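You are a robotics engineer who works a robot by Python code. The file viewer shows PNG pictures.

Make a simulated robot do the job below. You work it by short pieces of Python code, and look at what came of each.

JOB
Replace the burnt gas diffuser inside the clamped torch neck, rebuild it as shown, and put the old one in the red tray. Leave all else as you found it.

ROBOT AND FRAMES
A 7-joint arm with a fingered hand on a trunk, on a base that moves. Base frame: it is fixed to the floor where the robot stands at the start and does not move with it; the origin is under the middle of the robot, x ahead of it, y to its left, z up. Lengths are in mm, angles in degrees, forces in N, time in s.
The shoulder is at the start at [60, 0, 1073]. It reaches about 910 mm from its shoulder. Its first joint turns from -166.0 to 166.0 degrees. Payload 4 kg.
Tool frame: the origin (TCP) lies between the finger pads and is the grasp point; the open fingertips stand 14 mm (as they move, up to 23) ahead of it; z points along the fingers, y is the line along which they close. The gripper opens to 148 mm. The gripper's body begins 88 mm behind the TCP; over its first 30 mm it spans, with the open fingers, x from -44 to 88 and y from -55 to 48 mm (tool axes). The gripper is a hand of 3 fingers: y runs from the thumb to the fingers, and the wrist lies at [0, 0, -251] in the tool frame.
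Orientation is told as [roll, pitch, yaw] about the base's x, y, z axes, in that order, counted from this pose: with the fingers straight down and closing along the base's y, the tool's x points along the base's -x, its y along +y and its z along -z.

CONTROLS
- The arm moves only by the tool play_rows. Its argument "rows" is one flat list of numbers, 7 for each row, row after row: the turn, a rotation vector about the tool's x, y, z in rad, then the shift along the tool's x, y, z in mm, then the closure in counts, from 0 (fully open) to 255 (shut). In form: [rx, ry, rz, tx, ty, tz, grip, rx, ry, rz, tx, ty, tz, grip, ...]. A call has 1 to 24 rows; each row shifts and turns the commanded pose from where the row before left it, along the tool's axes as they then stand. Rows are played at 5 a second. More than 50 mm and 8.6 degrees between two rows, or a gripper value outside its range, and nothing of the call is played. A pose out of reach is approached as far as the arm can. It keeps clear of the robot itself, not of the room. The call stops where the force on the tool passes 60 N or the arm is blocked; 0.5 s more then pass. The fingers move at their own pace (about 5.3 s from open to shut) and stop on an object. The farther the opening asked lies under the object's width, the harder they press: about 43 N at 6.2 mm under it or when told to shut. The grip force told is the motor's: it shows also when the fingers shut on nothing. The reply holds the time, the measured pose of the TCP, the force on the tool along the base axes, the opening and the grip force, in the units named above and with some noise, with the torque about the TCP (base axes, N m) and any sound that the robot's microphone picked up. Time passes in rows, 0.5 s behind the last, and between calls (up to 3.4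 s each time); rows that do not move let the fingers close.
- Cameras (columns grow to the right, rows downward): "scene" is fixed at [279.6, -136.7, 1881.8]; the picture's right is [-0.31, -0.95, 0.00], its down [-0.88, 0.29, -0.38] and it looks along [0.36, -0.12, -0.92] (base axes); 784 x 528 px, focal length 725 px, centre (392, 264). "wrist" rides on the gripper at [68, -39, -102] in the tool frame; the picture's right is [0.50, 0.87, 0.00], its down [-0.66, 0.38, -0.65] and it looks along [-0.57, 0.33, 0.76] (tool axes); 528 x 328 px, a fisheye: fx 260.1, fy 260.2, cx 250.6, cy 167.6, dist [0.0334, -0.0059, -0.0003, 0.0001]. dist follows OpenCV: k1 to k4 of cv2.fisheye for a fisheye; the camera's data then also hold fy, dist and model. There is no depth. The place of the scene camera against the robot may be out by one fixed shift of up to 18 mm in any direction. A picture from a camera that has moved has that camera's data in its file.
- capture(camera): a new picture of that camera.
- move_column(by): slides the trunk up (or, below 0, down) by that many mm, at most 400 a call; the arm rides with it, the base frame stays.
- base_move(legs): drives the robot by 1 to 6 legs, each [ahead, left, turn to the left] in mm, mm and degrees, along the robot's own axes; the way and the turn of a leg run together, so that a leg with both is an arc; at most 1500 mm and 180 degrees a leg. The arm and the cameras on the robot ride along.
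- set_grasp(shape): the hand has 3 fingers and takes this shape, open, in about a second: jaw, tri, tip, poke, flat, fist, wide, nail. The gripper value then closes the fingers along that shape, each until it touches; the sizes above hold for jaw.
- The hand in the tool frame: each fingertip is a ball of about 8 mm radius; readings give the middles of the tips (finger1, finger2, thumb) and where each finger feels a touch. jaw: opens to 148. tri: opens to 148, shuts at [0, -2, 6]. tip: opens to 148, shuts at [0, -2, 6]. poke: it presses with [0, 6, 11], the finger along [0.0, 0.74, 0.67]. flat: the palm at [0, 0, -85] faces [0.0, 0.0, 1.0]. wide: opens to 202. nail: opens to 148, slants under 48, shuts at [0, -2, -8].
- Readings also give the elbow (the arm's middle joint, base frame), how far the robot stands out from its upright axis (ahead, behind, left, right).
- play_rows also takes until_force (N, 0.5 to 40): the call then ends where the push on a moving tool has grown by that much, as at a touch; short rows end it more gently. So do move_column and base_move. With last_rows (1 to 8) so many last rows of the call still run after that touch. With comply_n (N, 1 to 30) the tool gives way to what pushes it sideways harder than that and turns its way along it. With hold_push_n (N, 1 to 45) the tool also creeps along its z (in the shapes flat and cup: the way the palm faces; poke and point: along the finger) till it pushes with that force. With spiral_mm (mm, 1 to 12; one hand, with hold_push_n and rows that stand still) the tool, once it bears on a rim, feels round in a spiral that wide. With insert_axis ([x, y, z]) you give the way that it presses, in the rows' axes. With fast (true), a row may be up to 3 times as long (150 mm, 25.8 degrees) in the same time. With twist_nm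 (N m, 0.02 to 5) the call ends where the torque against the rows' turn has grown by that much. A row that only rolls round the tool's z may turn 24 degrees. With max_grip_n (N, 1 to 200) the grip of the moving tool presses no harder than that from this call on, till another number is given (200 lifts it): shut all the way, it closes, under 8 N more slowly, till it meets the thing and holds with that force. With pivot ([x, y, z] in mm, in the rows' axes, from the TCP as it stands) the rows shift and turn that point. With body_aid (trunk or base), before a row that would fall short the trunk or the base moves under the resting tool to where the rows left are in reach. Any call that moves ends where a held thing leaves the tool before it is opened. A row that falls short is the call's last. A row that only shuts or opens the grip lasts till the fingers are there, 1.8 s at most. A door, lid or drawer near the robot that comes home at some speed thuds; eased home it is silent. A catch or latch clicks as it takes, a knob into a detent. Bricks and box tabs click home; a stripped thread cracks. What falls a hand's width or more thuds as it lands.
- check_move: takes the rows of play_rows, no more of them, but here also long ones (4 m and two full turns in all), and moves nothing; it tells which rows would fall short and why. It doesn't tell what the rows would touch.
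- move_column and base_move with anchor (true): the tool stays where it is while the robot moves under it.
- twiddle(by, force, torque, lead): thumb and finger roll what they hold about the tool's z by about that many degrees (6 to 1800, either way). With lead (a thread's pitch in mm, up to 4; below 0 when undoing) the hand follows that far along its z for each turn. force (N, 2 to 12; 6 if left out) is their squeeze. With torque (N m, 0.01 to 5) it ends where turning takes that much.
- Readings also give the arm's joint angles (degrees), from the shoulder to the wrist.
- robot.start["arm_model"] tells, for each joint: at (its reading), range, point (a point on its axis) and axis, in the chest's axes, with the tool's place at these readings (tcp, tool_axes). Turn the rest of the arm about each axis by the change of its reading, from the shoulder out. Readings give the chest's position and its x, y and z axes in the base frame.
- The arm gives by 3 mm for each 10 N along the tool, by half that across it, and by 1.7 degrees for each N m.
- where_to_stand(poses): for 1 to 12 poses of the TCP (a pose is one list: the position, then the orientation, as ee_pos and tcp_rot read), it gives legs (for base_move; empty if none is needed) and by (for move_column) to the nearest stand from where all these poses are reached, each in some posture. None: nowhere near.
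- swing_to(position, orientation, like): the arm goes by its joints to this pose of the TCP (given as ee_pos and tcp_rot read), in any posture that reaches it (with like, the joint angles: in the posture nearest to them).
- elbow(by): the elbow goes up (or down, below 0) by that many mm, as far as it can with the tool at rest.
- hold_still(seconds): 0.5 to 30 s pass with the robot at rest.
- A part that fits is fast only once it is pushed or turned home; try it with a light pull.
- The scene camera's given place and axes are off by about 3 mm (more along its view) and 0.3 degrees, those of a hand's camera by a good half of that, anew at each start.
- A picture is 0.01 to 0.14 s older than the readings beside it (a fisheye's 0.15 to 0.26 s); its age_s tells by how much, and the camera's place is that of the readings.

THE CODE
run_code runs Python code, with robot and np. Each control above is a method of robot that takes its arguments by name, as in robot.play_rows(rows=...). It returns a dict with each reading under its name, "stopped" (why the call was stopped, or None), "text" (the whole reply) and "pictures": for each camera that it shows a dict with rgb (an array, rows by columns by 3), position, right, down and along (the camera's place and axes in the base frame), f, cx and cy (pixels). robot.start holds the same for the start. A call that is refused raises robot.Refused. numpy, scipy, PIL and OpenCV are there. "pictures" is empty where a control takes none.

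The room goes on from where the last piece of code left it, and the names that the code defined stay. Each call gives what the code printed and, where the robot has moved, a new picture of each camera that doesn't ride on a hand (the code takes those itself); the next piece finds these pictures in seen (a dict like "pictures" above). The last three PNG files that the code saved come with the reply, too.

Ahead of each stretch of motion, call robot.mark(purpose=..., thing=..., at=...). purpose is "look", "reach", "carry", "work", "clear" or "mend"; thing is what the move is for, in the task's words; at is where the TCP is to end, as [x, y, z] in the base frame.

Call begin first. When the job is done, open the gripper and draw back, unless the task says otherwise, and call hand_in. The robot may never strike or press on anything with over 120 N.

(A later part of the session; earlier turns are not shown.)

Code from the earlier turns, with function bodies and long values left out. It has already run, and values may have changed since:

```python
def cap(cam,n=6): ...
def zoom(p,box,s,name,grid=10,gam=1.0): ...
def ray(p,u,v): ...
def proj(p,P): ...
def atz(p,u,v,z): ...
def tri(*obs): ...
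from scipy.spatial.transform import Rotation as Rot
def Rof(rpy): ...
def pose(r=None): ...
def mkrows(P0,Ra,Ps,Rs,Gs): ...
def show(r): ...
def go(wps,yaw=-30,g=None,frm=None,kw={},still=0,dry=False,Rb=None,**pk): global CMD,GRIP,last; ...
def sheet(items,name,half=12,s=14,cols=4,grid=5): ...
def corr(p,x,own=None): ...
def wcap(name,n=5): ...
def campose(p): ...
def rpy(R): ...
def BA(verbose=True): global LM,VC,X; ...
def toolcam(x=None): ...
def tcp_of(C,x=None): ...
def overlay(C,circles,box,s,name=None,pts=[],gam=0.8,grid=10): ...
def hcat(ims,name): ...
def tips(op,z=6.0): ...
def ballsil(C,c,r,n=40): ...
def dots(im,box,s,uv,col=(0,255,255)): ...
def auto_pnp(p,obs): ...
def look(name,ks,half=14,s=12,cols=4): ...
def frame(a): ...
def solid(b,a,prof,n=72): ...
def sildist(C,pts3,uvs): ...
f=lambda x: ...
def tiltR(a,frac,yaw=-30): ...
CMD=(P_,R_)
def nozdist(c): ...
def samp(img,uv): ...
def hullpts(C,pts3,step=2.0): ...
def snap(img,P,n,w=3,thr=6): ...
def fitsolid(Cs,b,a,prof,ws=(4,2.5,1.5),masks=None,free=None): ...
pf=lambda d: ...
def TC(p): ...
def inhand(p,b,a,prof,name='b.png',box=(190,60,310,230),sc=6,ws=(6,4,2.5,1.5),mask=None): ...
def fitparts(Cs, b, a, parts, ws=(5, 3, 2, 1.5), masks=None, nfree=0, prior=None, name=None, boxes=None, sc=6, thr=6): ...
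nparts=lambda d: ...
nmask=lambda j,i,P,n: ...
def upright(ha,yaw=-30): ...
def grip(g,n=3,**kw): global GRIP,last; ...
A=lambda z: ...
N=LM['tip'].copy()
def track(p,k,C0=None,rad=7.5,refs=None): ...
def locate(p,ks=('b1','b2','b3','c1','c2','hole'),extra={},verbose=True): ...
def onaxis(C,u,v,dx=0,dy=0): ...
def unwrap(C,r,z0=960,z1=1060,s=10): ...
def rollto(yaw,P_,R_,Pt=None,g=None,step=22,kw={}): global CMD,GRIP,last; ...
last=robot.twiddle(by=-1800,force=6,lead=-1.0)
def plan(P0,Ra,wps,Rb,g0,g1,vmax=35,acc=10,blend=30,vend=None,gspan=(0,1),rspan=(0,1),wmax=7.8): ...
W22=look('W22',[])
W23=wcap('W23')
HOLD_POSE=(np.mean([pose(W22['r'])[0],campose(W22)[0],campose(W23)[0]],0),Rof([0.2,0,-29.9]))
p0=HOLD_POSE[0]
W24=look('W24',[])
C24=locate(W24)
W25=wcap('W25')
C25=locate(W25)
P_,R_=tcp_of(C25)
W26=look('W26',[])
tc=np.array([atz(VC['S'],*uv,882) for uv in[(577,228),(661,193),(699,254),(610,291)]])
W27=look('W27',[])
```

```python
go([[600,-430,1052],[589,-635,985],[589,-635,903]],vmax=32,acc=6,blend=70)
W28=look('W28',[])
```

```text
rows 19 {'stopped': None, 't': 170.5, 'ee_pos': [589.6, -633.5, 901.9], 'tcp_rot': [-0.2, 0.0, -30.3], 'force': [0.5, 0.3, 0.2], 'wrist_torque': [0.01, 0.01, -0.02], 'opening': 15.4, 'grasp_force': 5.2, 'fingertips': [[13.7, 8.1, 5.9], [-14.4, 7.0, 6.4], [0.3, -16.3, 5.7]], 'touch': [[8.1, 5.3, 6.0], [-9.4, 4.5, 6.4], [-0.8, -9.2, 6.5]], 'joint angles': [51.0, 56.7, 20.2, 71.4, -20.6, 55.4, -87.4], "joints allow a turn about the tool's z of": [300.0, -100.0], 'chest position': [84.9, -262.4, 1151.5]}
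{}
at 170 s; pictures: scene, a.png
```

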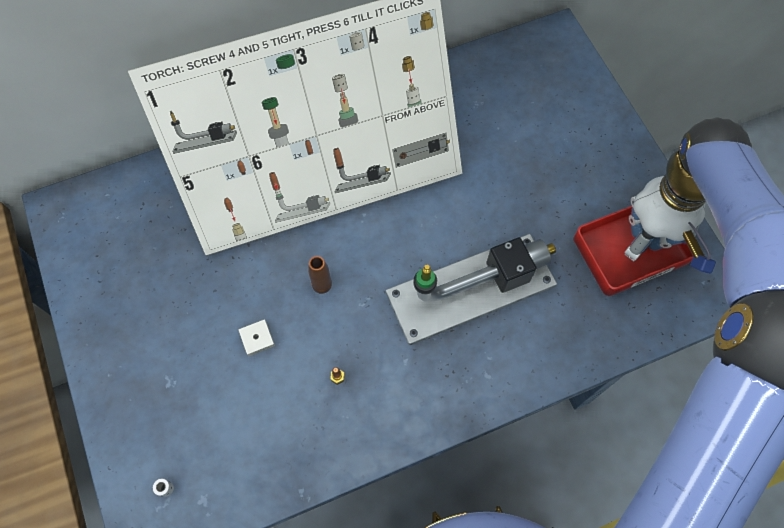

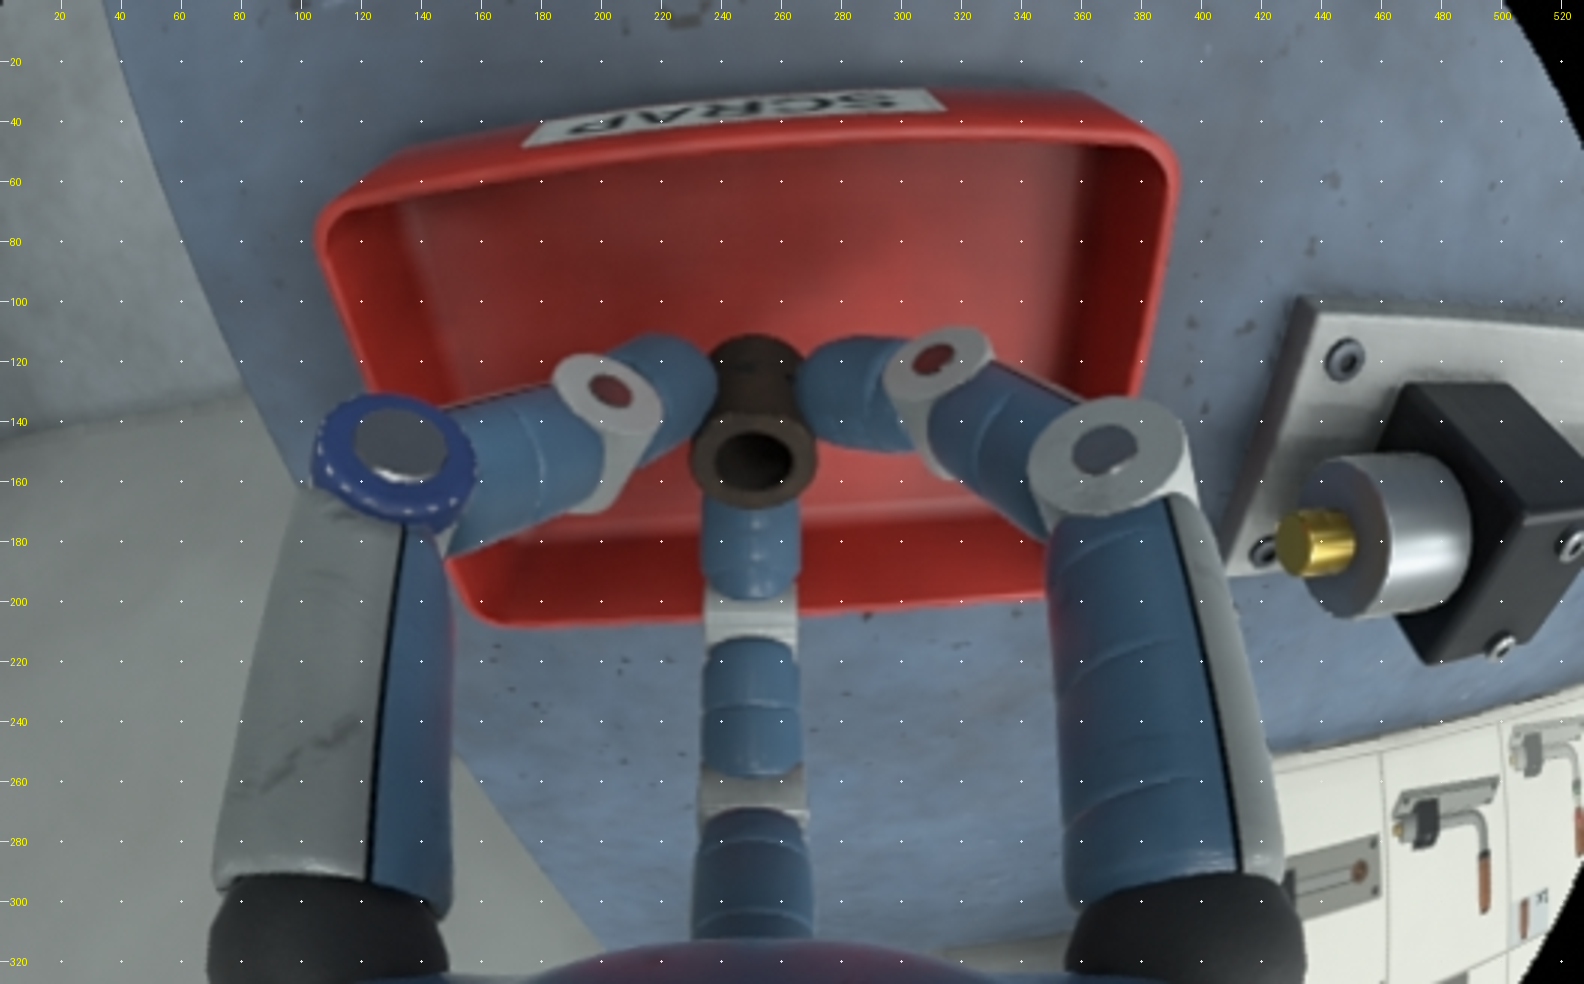

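```python
S28=cap('scene',6)
go([589,-635,867],vmax=4,acc=2,kw=dict(until_force=2.0))
if last['stopped'] and last['ee_pos'][2]<878:
    robot.mark(purpose='clear',thing='burnt gas diffuser in the red tray',at=[589,-635,960])
    grip(200,1)
W29=look('W29',[])
```

```text
rows 11 {'stopped': "stopped in row 9: the force on the tool changed by as much as was asked; the commanded pose now lies on the row's line, as far along as the tool got", 't': 172.9, 'ee_pos': [588.4, -633.4, 876.2], 'tcp_rot': [-0.2, 0.0, -30.3], 'force': [-0.2, 0.4, 1.1], 'wrist_torque': [-0.03, 0.02, -0.02], 'opening': 15.3, 'grasp_force': 5.1, 'fingertips': [[13.9, 7.7, 4.8], [-14.0, 7.6, 6.2], [0.0, -14.7, 6.7]], 'touch': [[10.2, 4.9, 4.7], [-7.4, 5.0, 6.2], [-1.1, -10.9, 6.3]], 'joint angles': [50.7, 59.2, 19.5, 71.3, -21.2, 52.9, -87.2], "joints allow a turn about the tool's z of": [300.0, -100.0], 'chest position': [84.9, -262.3, 1151.5], 'stopped in row 9': "the force on the tool changed by as much as was asked; the commanded pose now lies on the row's line, as far along as the tool got"}
{'stopped': None, 't': 174.1, 'ee_pos': [588.5, -633.5, 876.0], 'tcp_rot': [-0.2, 0.0, -30.3], 'force': [0.0, -0.8, -0.7], 'mean force': [-0.24, 0.19, 0.53], 'wrist_torque': [0.02, 0.01, 0.02], 'opening': 33.0, 'grasp_force': 0.0, 'fingertips': [[21.2, 11.1, 6.0], [-19.9, 12.9, 4.2], [-0.5, -24.0, 6.4]], 'joint angles': [50.7, 59.3, 19.5, 71.3, -21.2, 52.9, -87.2], "joints allow a turn about the tool's z of": [300.0, -100.0], 'chest position': [84.9, -262.3, 1151.5]}
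{}
at 174 s; pictures: scene, a.png
```

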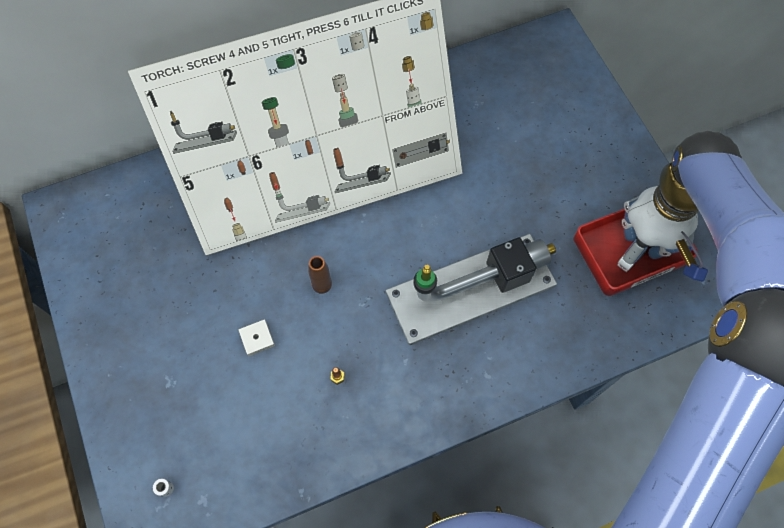

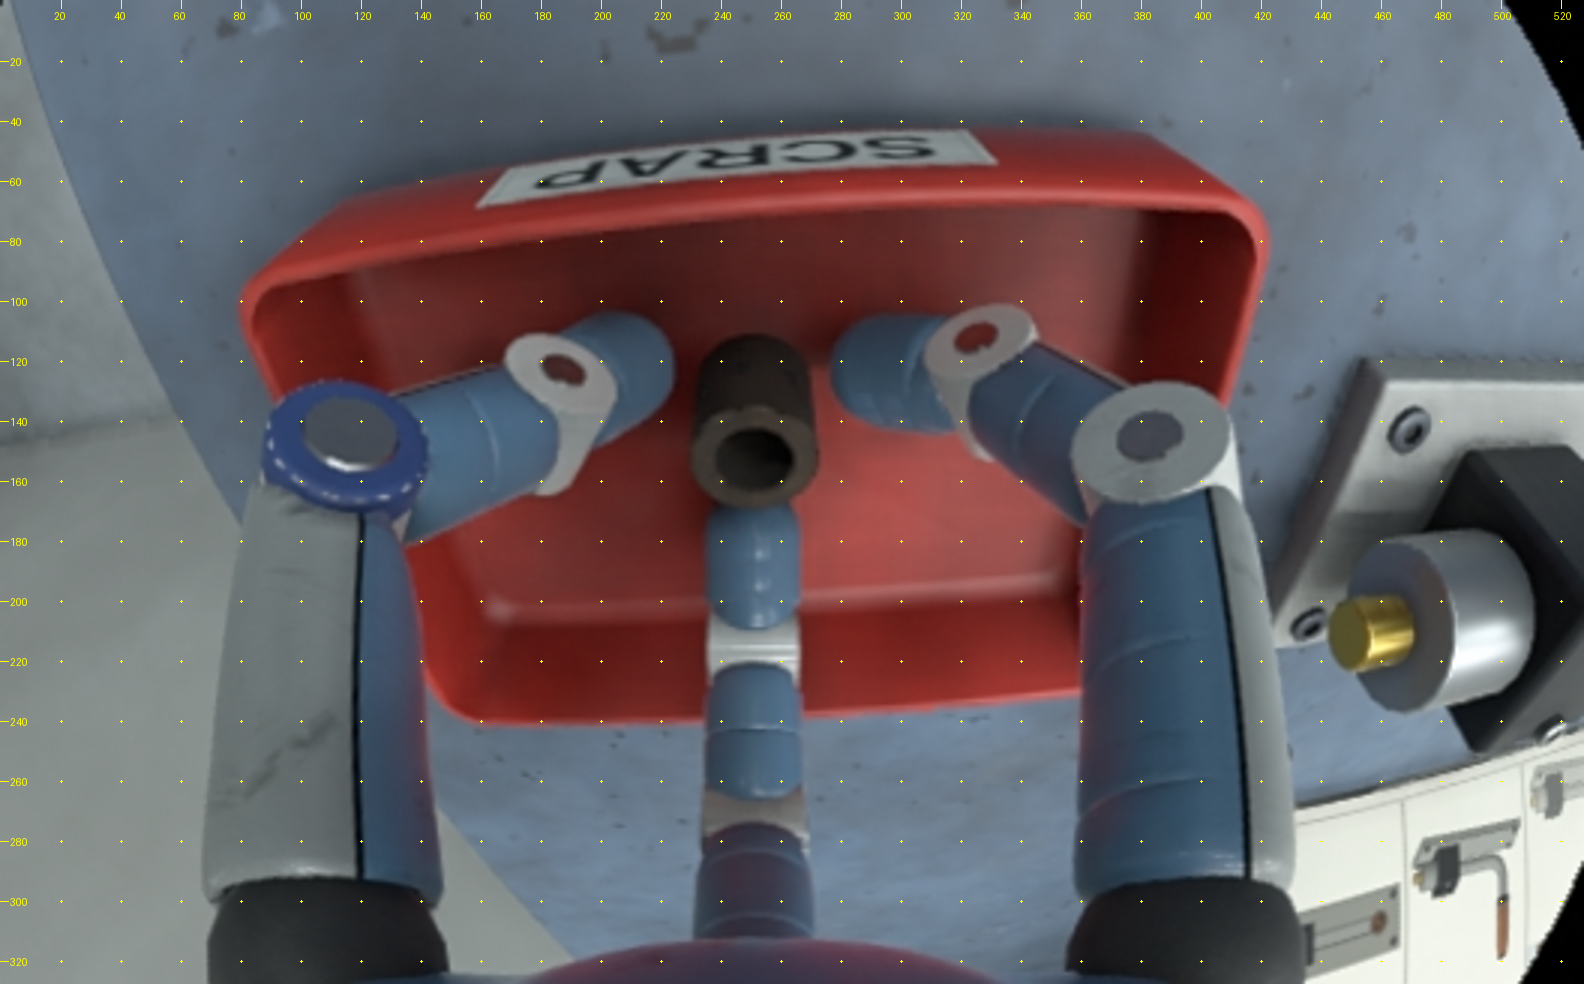

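```python
D=LM['new'].copy();print(D)
p0=np.mean([pose()[0],campose(W29)[0]],0);R_=Rot.from_matrix([campose(W29)[1],pose()[1]]).mean().as_matrix()
robot.mark(purpose='reach',thing='new gas diffuser',at=[D[0],D[1],871])
wp=[[p0[0],p0[1],1000],[520,-300,1050],[D[0],D[1]-25,990],[D[0],D[1],906]]
Ps,Rs,Gs=plan(p0,R_,wp,Rof([0,0,-30]),200,185,vmax=48,acc=12,blend=70);print(len(Ps));print(np.array(Ps[:8]))
go(wp,frm=(p0,R_),g=185,vmax=48,acc=12,blend=70,dry=True)
go(wp,frm=(p0,R_),g=185,vmax=48,acc=12,blend=70)
W30=look('W30',[])
zoom(W30,(205,55,300,180),8,'b.png',gam=1.0)
```

```text
[472.8  114.86 874.  ]
24
[[ 587.69 -633.75  882.3 ]
 [ 587.69 -633.75  899.78]
 [ 587.69 -633.75  928.3 ]
 [ 586.7  -628.9   967.28]
 [ 580.63 -598.94 1000.13]
 [ 571.83 -555.54 1011.72]
 [ 562.78 -510.92 1018.4 ]
 [ 553.73 -466.31 1025.08]]
24 every row is in reach
fingertips at the last pose, as now bent (base frame): [[460.0, 135.0, 903.0], [496.0, 115.0, 904.0], [461.0, 94.0, 902.0]]
rows 24 {'stopped': None, 't': 179.3, 'ee_pos': [470.7, 114.9, 908.2], 'tcp_rot': [0.0, 0.0, -29.8], 'force': [-0.3, 0.6, 0.4], 'wrist_torque': [-0.03, 0.0, -0.01], 'opening': 40.2, 'grasp_force': 0.0, 'fingertips': [[23.8, 13.7, 5.9], [-24.6, 13.9, 6.3], [-0.3, -28.0, 6.0]], 'joint angles': [-28.1, 46.6, 29.9, 95.5, -30.1, 46.1, 11.1], "joints allow a turn about the tool's z of": [230.0, -210.0], 'chest position': [84.9, -262.0, 1151.4]}
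{}
at 179 s; pictures: scene, a.png, b.png
```

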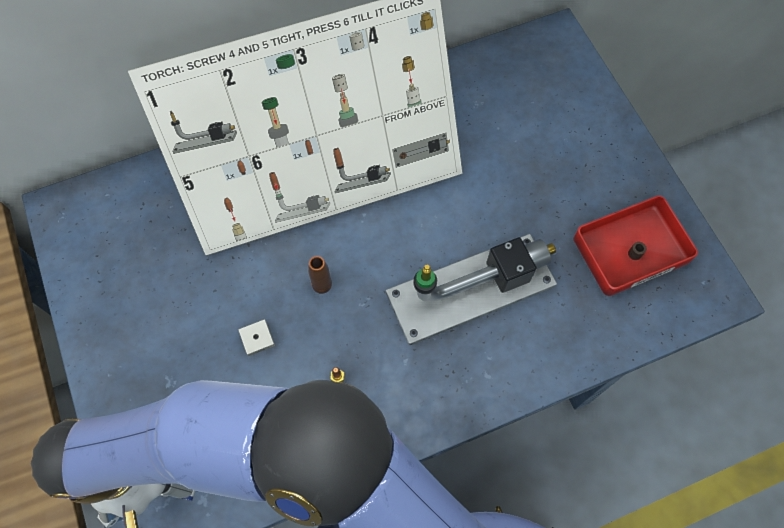

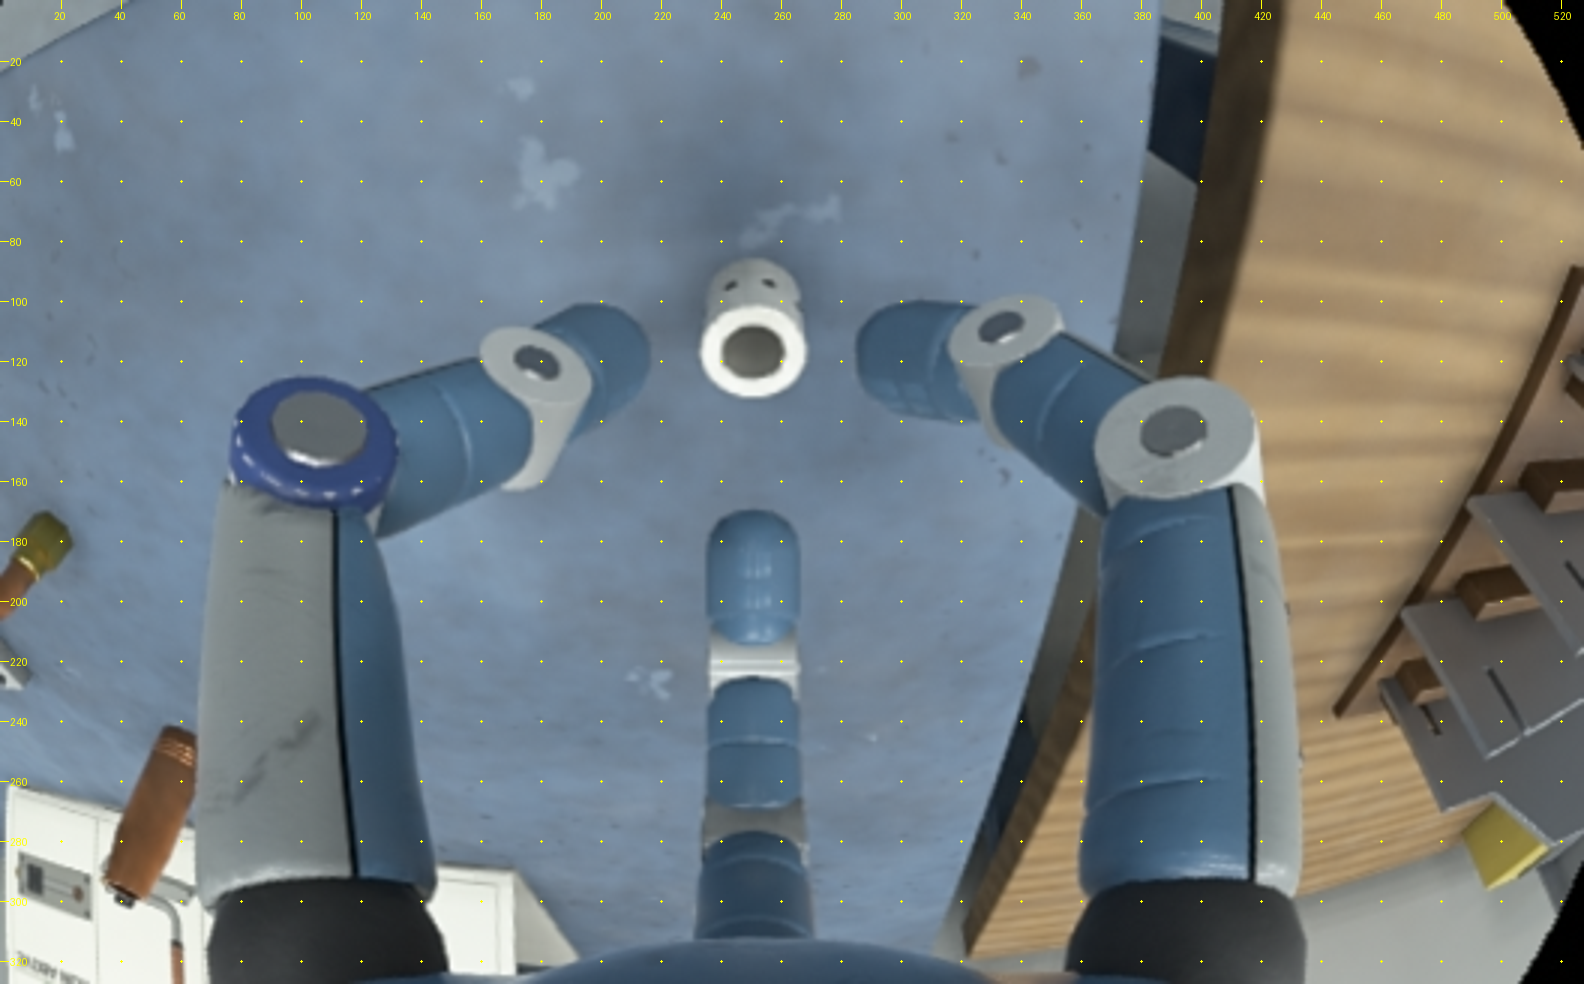

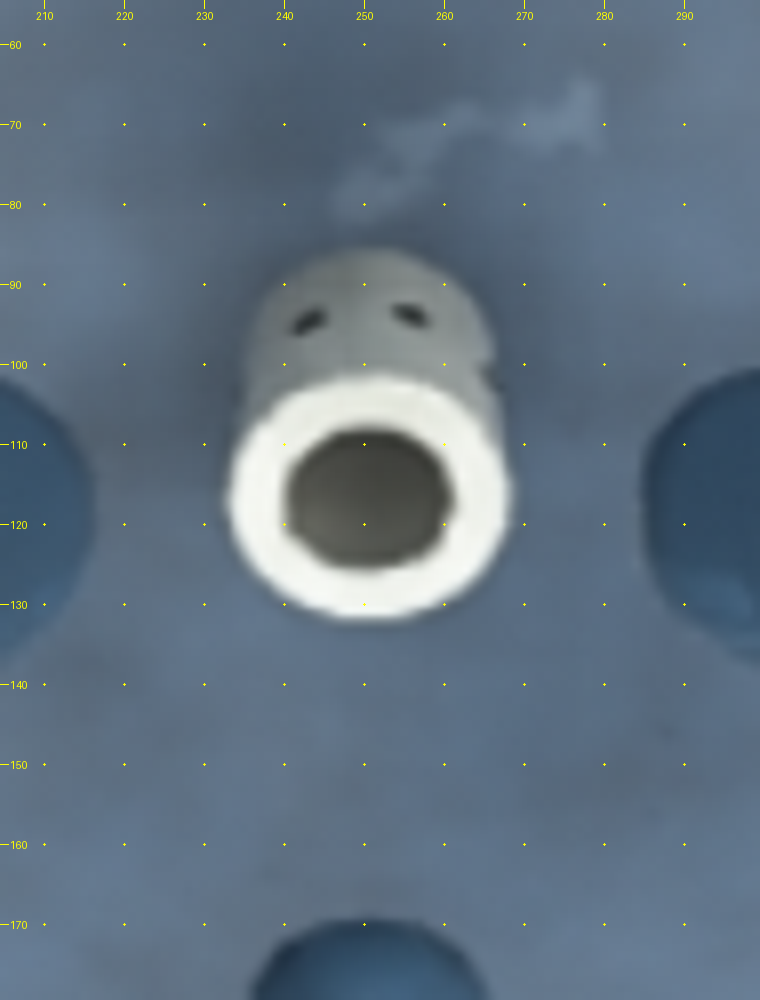

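```python
def meanpose(p):
    a=campose(p);b=pose(p['r']);return (a[0]+b[0])/2,Rot.from_matrix([a[1],b[1]]).mean().as_matrix()
P_,R_=meanpose(W30);t=toolcam();print(P_)
o,d=ray(t,250.6,116.6);dz=P_[2]-873.3;Dt=o+d*(dz-o[2])/d[2];print(Dt,'width px',proj(t,Dt+10.35*t['right'])-proj(t,Dt-10.35*t['right']))
D=P_+R_@Dt;print(D)
go([D[0],D[1],870.8],frm=(P_,R_),g=202,vmax=10,acc=4)
W31=wcap('W31')
DP=lambda d:[[(0,10.35),(22.6,10.35)],[(22.6,6.35+d[0])],[(22.6,10.35)]]
db,da,_=fitparts([TC(W31)],np.array([0,0,20.]),np.array([0,0,-1.]),DP,nfree=1,prior=lambda x:[x[3]/0.01,x[4]/0.01],name='b.png',boxes=[(205,90,300,185)],sc=8)
```

```text
[470.69 114.94 908.72]
[-1.31  0.74 35.42] width px [34.35 -0.  ]
[472.15 114.92 873.3 ]
rows 6 {'stopped': None, 't': 181.0, 'ee_pos': [474.1, 114.3, 869.7], 'tcp_rot': [0.0, 0.0, -29.8], 'force': [0.7, -0.3, -0.1], 'wrist_torque': [-0.01, 0.01, 0.03], 'opening': 30.1, 'grasp_force': 0.0, 'fingertips': [[16.7, 9.7, 5.0], [-17.0, 9.6, 3.9], [-0.2, -21.6, 5.5]], 'joint angles': [-29.6, 50.8, 27.5, 94.9, -32.0, 42.3, 12.2], "joints allow a turn about the tool's z of": [230.0, -210.0], 'chest position': [85.0, -262.0, 1151.4]}
bottom [ 1.15 -0.66 18.44] axis [0.001, 0.001, -1.0] free [-0.14] med 0.11
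at 181 s; pictures: scene, b.png
```

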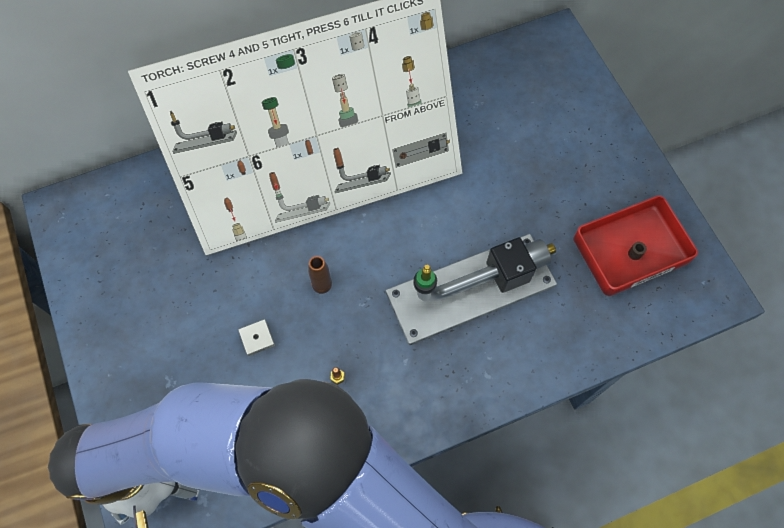

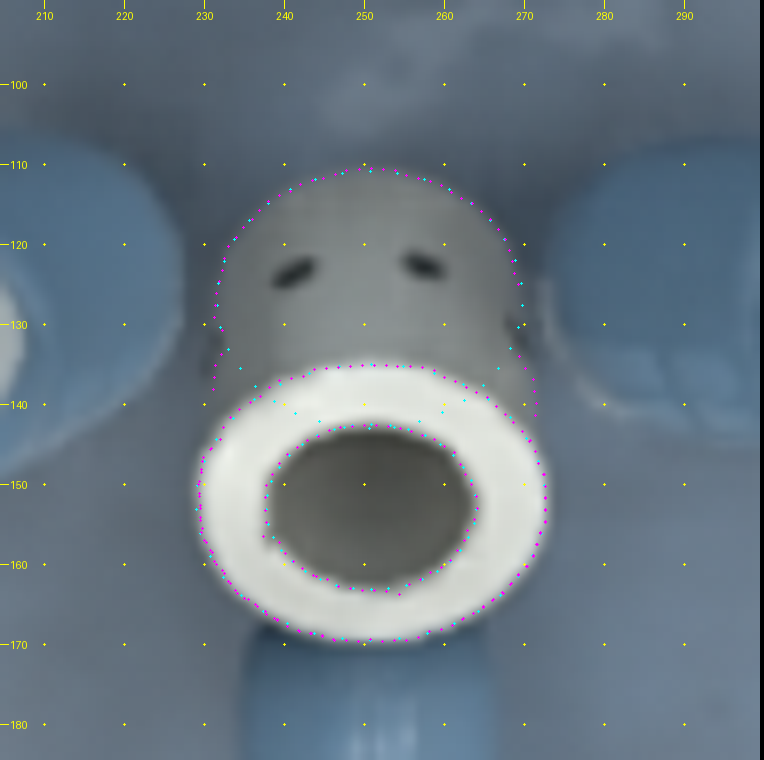

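```python
grip(255,2,max_grip_n=6)
W32=wcap('W32')
db,da,_=fitparts([TC(W32)],np.array([0,0,20.]),np.array([0,0,-1.]),DP,nfree=1,prior=lambda x:[x[3]/0.1,x[4]/0.1],name='b.png',boxes=[(205,90,300,185)],sc=8)
assert len(last.get('touch',[]))==3 and all(x is not None for x in last['touch']) and np.linalg.norm(np.mean(last['fingertips'],0)[:2])<2.5
robot.mark(purpose='carry',thing='new gas diffuser, onto the spindle of the torch neck',at=[N[0],N[1],1004])
P_,R_=meanpose(W32)
go([[P_[0],P_[1],960],[575,-190,1072],[N[0]-2,N[1]+6,1066],[N[0],N[1],1046]],frm=(P_,R_),vmax=36,acc=7,blend=60)
W33=look('W33',[]);C33=locate(W33)
zoom(W33,(205,55,300,180),8,'c.png',gam=0.9)
```

```text
{'stopped': None, 't': 182.4, 'ee_pos': [474.1, 114.4, 869.8], 'tcp_rot': [0.1, 0.0, -29.8], 'force': [-0.9, 0.5, -0.7], 'mean force': [0.03, -0.04, 0.31], 'wrist_torque': [-0.03, -0.03, 0.02], 'opening': 16.4, 'grasp_force': 5.9, 'fingertips': [[14.4, 8.6, 5.9], [-14.2, 8.2, 5.8], [0.3, -16.3, 6.0]], 'touch': [[8.3, 5.6, 6.1], [-8.9, 4.3, 5.1], [1.1, -9.2, 5.7]], 'joint angles': [-29.6, 50.8, 27.5, 94.9, -32.0, 42.3, 12.2], "joints allow a turn about the tool's z of": [230.0, -210.0], 'chest position': [84.9, -262.0, 1151.4]}
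bottom [ 0.89 -0.01 17.09] axis [-0.006, -0.012, -1.0] free [-0.1] med 0.11
rows 20 {'stopped': None, 't': 186.7, 'ee_pos': [605.0, -299.0, 1045.4], 'tcp_rot': [0.3, -0.1, -30.4], 'force': [-0.4, 0.5, -0.6], 'wrist_torque': [-0.03, -0.01, 0.03], 'opening': 16.4, 'grasp_force': 5.6, 'fingertips': [[15.1, 8.2, 6.6], [-14.2, 8.2, 5.8], [0.3, -16.3, 6.0]], 'touch': [[9.4, 6.0, 5.8], [-9.3, 3.8, 6.4], [0.8, -10.2, 6.4]], 'joint angles': [29.7, 27.3, 33.0, 99.5, -17.0, 57.9, -50.5], "joints allow a turn about the tool's z of": [280.0, -150.0], 'chest position': [84.8, -262.2, 1151.6]}
{}
located [ 604.4  -297.05 1048.53] [  0.33  -0.24 -30.2 ] ['b1', 'b2', 'b3', 'c1', 'c2', 'hole'] maxres 0.225
at 187 s; pictures: scene, b.png, a.png, c.png
```

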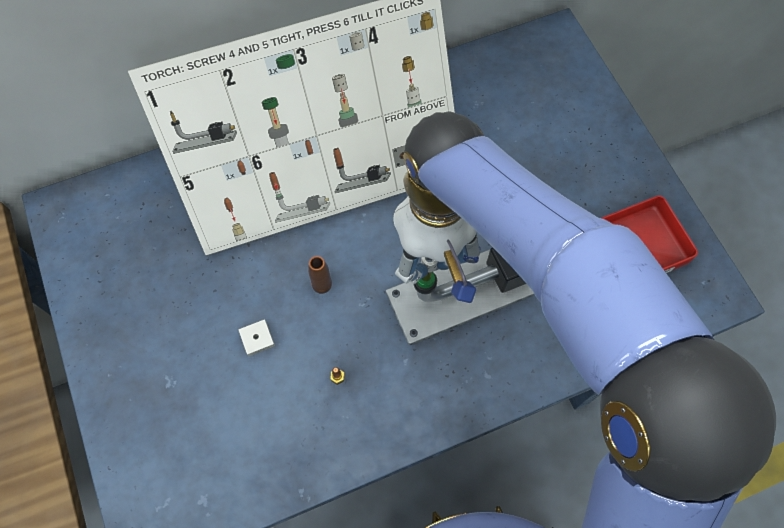

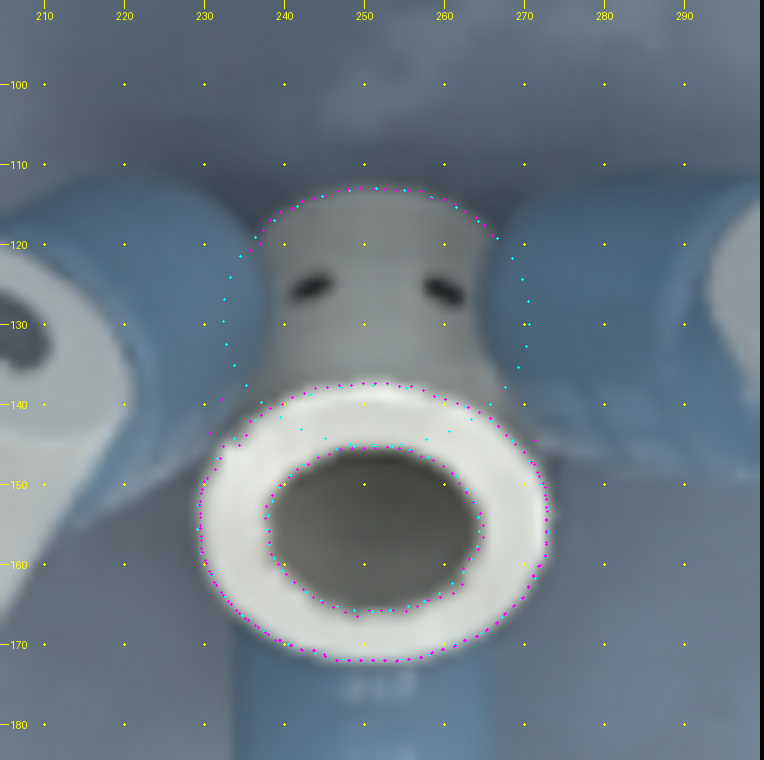

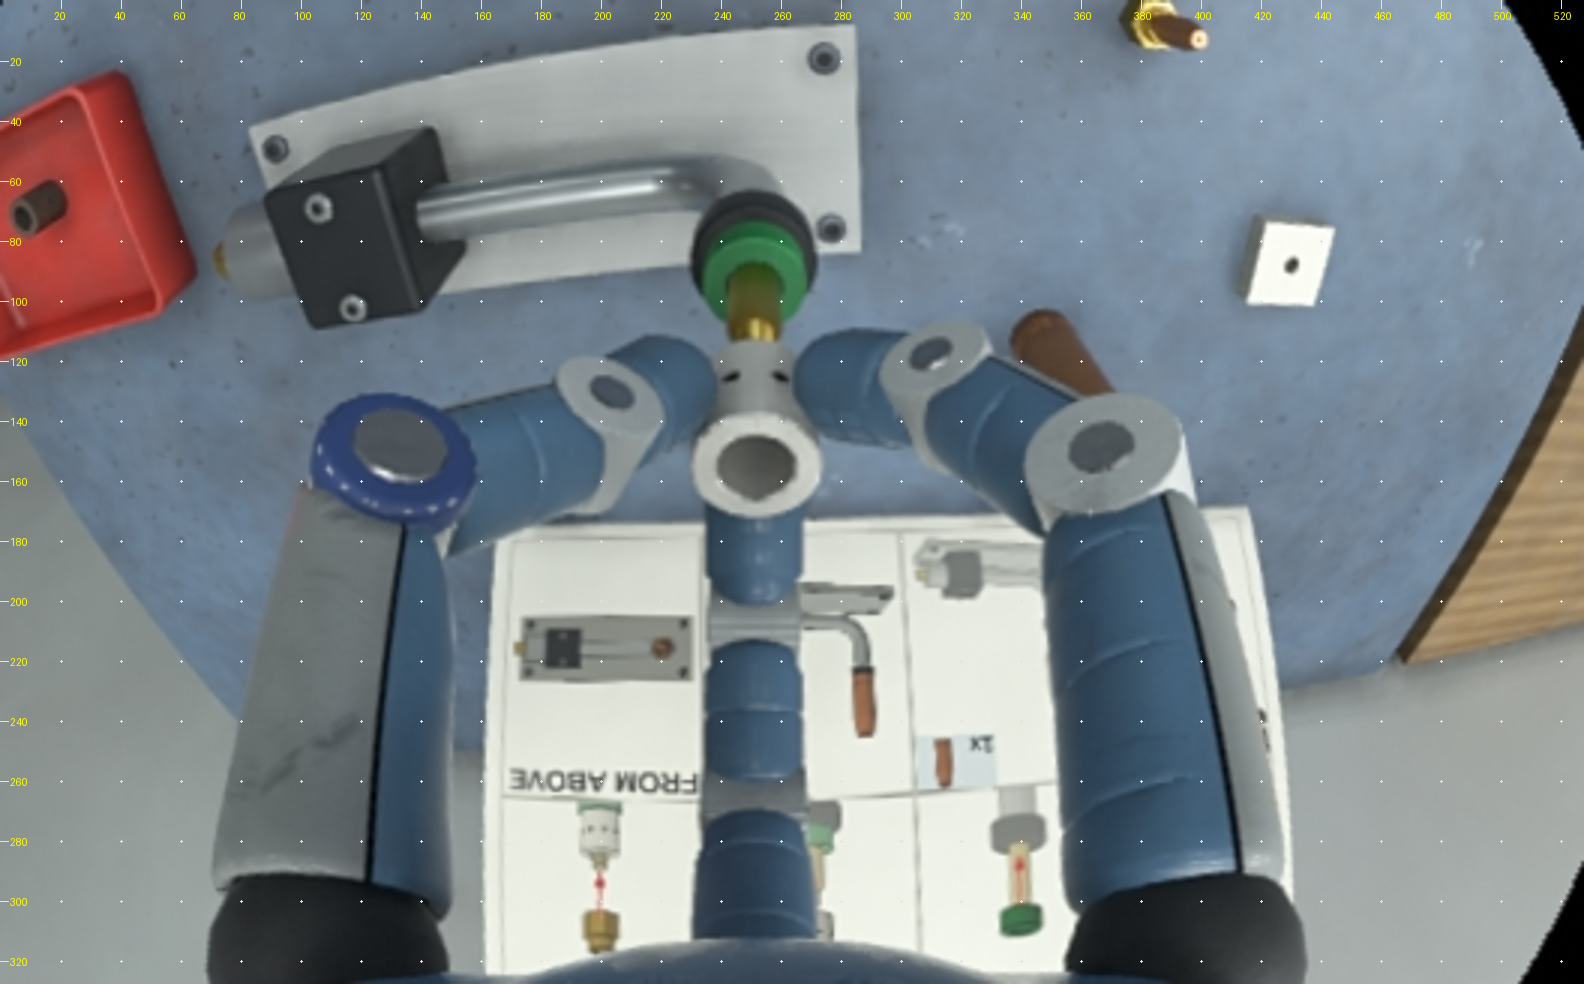

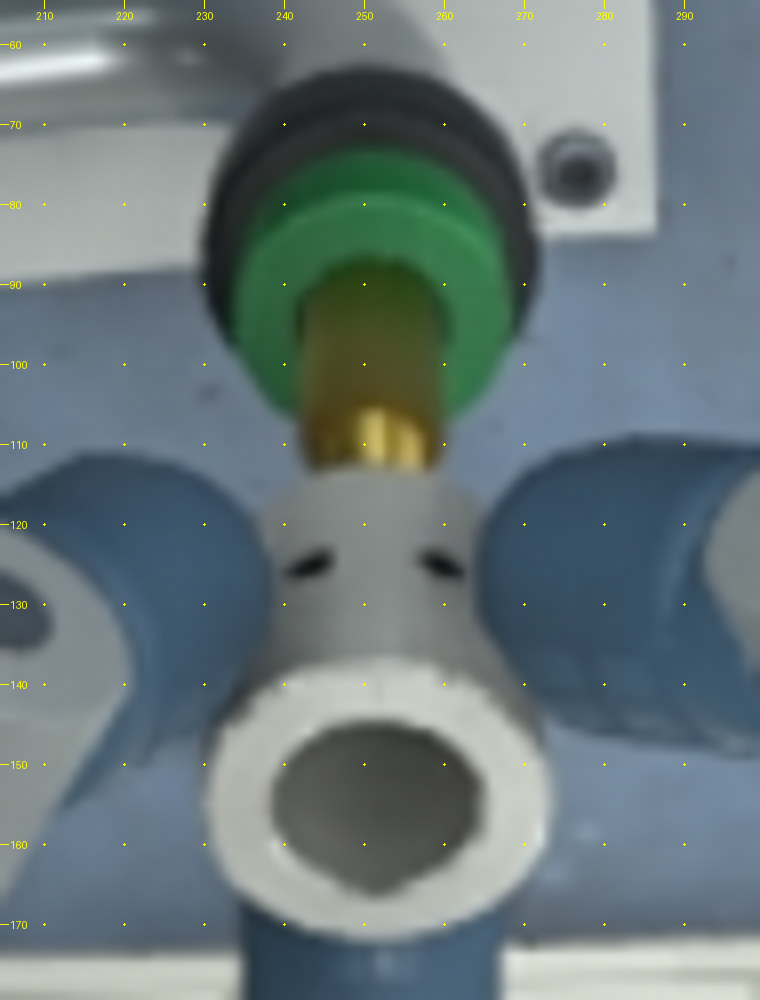

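```python
dmask=lambda j,i,P,n:((n[:,1]<-0.6) if i==0 else np.ones(len(P),bool))
for p in(W26,W27):
    fitparts([TC(p)],np.array([0,0,20.]),np.array([0,0,-1.]),DP,nfree=1,prior=lambda x:[x[3]/0.1,x[4]/0.1],masks=dmask,thr=3)
db,da,_=fitparts([TC(W33)],np.array([0,0,18.]),np.array([0,0,-1.]),DP,nfree=1,prior=lambda x:[x[3]/0.1,x[4]/0.1],masks=dmask,name='b.png',boxes=[(205,90,300,185)],sc=8)
P_,R_=tcp_of(C33)
dbt=np.array([0.3,0.3,18.0])
tgt=np.array([N[0],N[1],1010.5])-Rof([0,0,-30])@dbt;print(tgt)
go([tgt+[0,0,11],tgt],frm=(P_,R_),vmax=3.5,acc=2,blend=4,kw=dict(until_force=2.0))
W34=wcap('W34');C34=locate(W34)
zoom(W34,(205,55,300,180),8,'c.png',gam=0.9)
```

```text
bottom [ 3.02 -2.13 17.3 ] axis [-0.043, 0.023, -0.999] free [-1.27] med 0.23
bottom [ 0.78 -0.05 19.64] axis [-0.007, -0.01, -1.0] free [-0.04] med 0.11
bottom [ 1.21 -0.12 17.05] axis [-0.002, -0.008, -1.0] free [-0.09] med 0.17
[ 606.46 -297.12 1028.5 ]
rows 7 {'stopped': None, 't': 188.6, 'ee_pos': [607.0, -297.4, 1027.1], 'tcp_rot': [-0.4, 0.2, -30.3], 'force': [0.3, 0.3, -0.1], 'wrist_torque': [-0.02, 0.05, -0.01], 'opening': 16.4, 'grasp_force': 5.9, 'fingertips': [[14.0, 8.1, 5.7], [-14.2, 8.2, 5.8], [0.3, -16.3, 6.0]], 'touch': [[8.7, 6.1, 6.2], [-9.3, 5.1, 5.6], [0.5, -10.0, 6.1]], 'joint angles': [28.2, 29.5, 31.9, 99.8, -18.6, 56.3, -49.1], "joints allow a turn about the tool's z of": [280.0, -150.0], 'chest position': [84.9, -262.1, 1151.6]}
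located [ 606.62 -296.65 1026.78] [ -0.32   0.13 -30.3 ] ['b1', 'b2', 'b3', 'c1', 'c2', 'hole'] maxres 0.1375
at 189 s; pictures: scene, b.png, c.png
```

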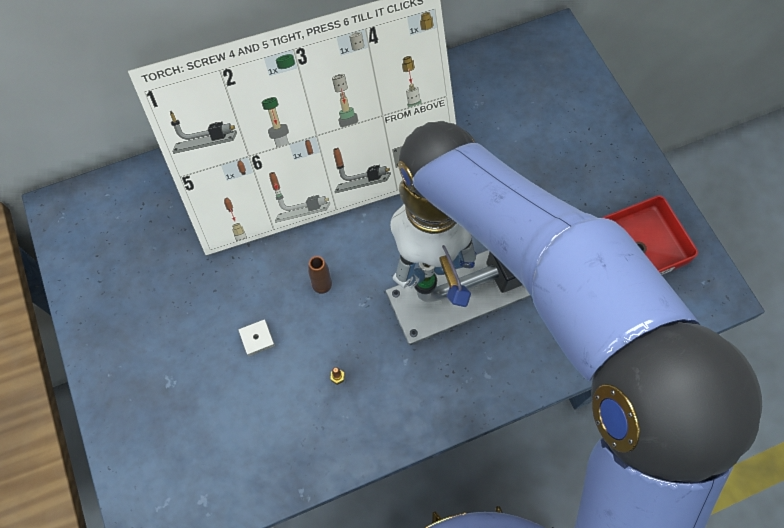

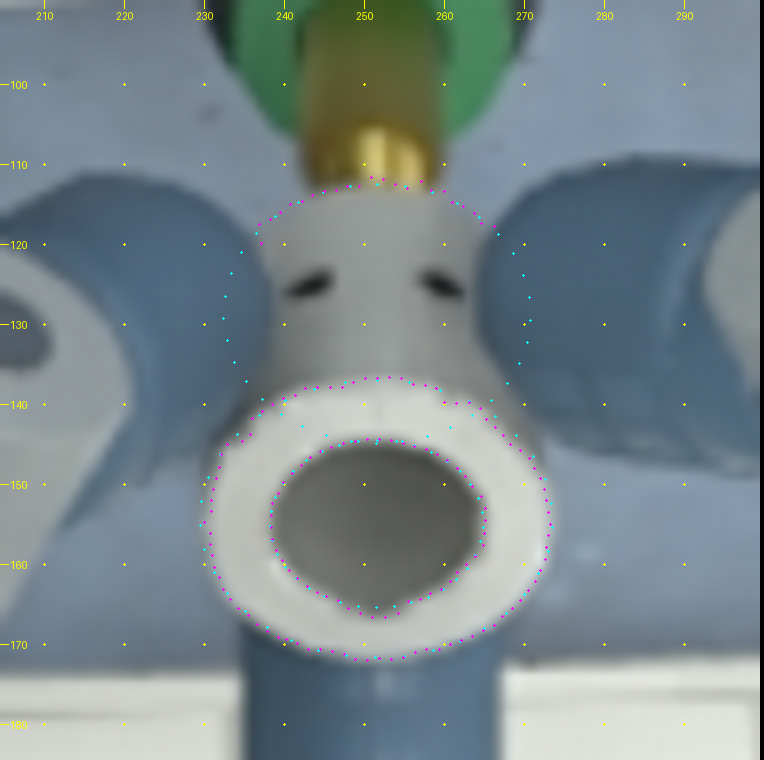

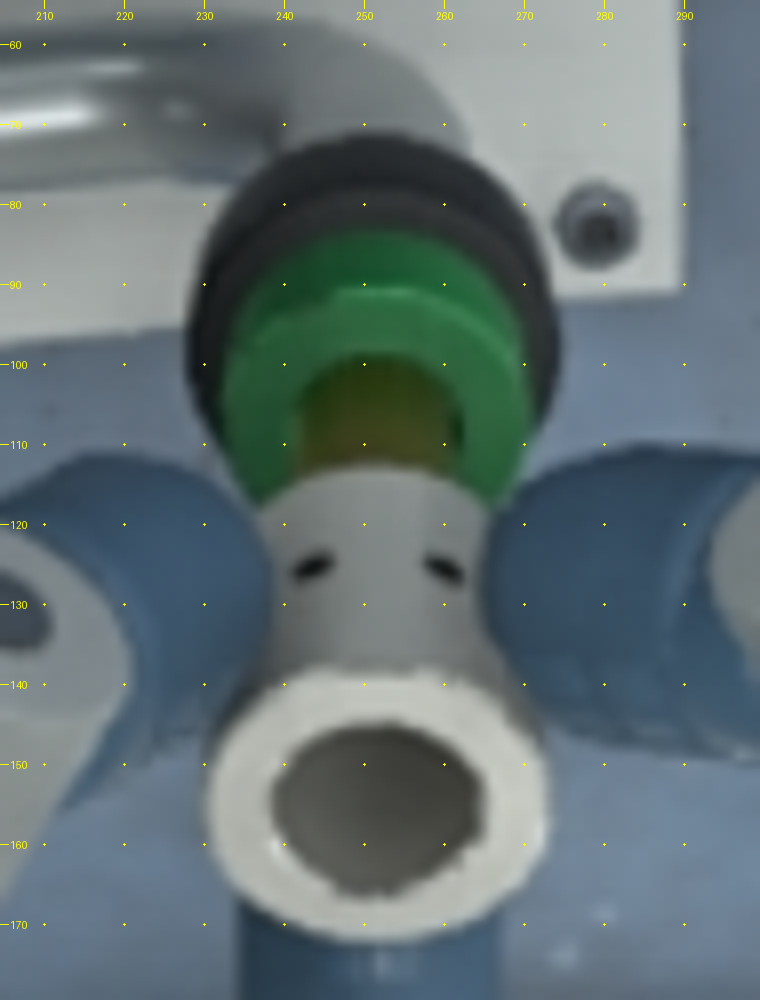

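```python
go(CMD[0]+[0,0,-29],vmax=3,acc=2,kw=dict(until_force=2.5))
W35=wcap('W35');C35=locate(W35)
zoom(W35,(205,70,300,195),8,'c.png',gam=0.9)
```

```text
rows 11 {'stopped': "stopped in row 11: the force on the tool changed by as much as was asked; the commanded pose now lies on the row's line, as far along as the tool got", 't': 191.3, 'ee_pos': [607.2, -297.5, 1001.6], 'tcp_rot': [-0.4, 0.1, -30.3], 'force': [-0.1, 0.0, 1.4], 'wrist_torque': [-0.02, 0.03, 0.01], 'opening': 17.0, 'grasp_force': 5.1, 'fingertips': [[14.1, 8.3, 5.3], [-14.2, 8.2, 5.8], [0.3, -16.3, 6.0]], 'touch': [[9.4, 4.8, 6.3], [-8.8, 4.0, 6.6], [1.2, -10.3, 6.4]], 'joint angles': [27.4, 31.6, 30.7, 101.3, -20.0, 52.9, -48.1], "joints allow a turn about the tool's z of": [280.0, -150.0], 'chest position': [84.8, -262.1, 1151.6], 'stopped in row 11': "the force on the tool changed by as much as was asked; the commanded pose now lies on the row's line, as far along as the tool got"}
located [ 606.38 -297.4  1001.99] [ -0.4    0.07 -30.31] ['b1', 'b2', 'b3', 'c1', 'c2', 'hole'] maxres 0.17
at 191 s; pictures: scene, c.png
```

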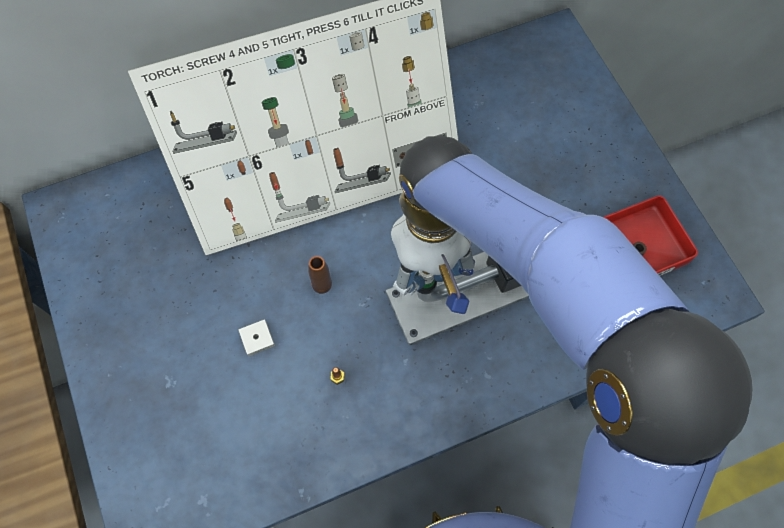

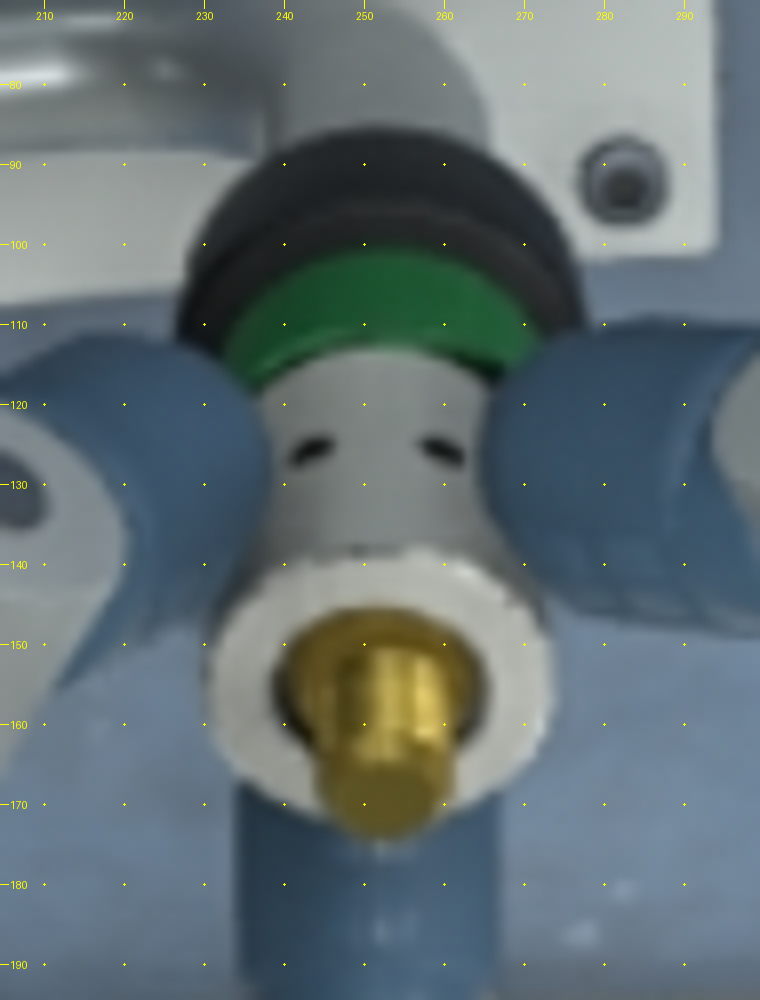

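```python
t=toolcam()
cz=39.5-15
cor=[]
for uv in[(241,112),(259.5,109.7),(270,122),(235.3,127)]:
    o,d=ray(t,*uv);cor.append(o+d*(cz-o[2])/d[2])
cor=np.array(cor);cen=(cor[2]+cor[3])/2;v=(Rof([0,0,-29.9])@(cor-cen).T).T
az=np.degrees(np.arctan2(v[:,1],v[:,0]));print(cen,az,np.linalg.norm(v,axis=1))
dyaw=np.mean((az-30+30)%60-30);HY=-30+dyaw;print('yaw',HY)
H=HOLD_POSE[0]+HOLD_POSE[1]@cen;print(H)
robot.mark(purpose='clear',thing='new gas diffuser on the neck',at=[N[0],N[1],1045])
grip(195,1)
W36=wcap('W36');C36=locate(W36);P_,R_=tcp_of(C36)
assert last['opening']>28
robot.mark(purpose='reach',thing='tip holder with the contact tip',at=[H[0],H[1],867])
go([[P_[0],P_[1],1062],[570,-205,1045],[H[0],H[1],975],[H[0],H[1],915]],yaw=HY,frm=(P_,R_),vmax=26,acc=5,blend=35)
W37=look('W37',[])
hcat([zoom(W36,(205,70,300,195),8,None,gam=0.9),zoom(W37,(205,55,300,180),8,None,gam=0.7)],'b.png')
```

```text
[ 0.21  1.1  24.5 ] [-141.55  158.66   99.79  -80.21] [10.27 10.2   9.95  9.95]
yaw -20.82766469791295
[ 546.32 -148.11  865.2 ]
{'stopped': None, 't': 192.6, 'ee_pos': [606.1, -299.0, 1000.0], 'tcp_rot': [-0.4, 0.2, -30.3], 'force': [0.5, 0.5, -0.2], 'mean force': [0.23, 0.48, 0.54], 'wrist_torque': [-0.02, -0.02, 0.04], 'opening': 33.5, 'grasp_force': 0.0, 'fingertips': [[22.0, 12.0, 6.0], [-22.0, 11.9, 6.1], [0.2, -25.0, 6.1]], 'joint angles': [27.5, 31.6, 30.7, 101.3, -20.0, 52.9, -48.1], "joints allow a turn about the tool's z of": [280.0, -150.0], 'chest position': [84.9, -262.2, 1151.6]}
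located [ 606.46 -298.13 1002.04] [ -0.46   0.2  -30.32] ['b1', 'b2', 'b3', 'c1', 'hole'] maxres 0.1125
rows 17 {'stopped': None, 't': 196.4, 'ee_pos': [545.8, -147.3, 914.8], 'tcp_rot': [0.3, 0.1, -20.6], 'force': [0.5, -0.1, 0.5], 'wrist_torque': [-0.02, -0.01, -0.02], 'opening': 34.0, 'grasp_force': 0.1, 'fingertips': [[22.0, 12.0, 6.0], [-22.0, 11.9, 6.1], [0.2, -25.0, 6.1]], 'joint angles': [7.8, 35.6, 29.0, 114.9, -27.8, 36.3, -30.2], "joints allow a turn about the tool's z of": [280.0, -170.0], 'chest position': [84.9, -262.1, 1151.6]}
{}
at 196 s; pictures: scene, a.png, b.png
```

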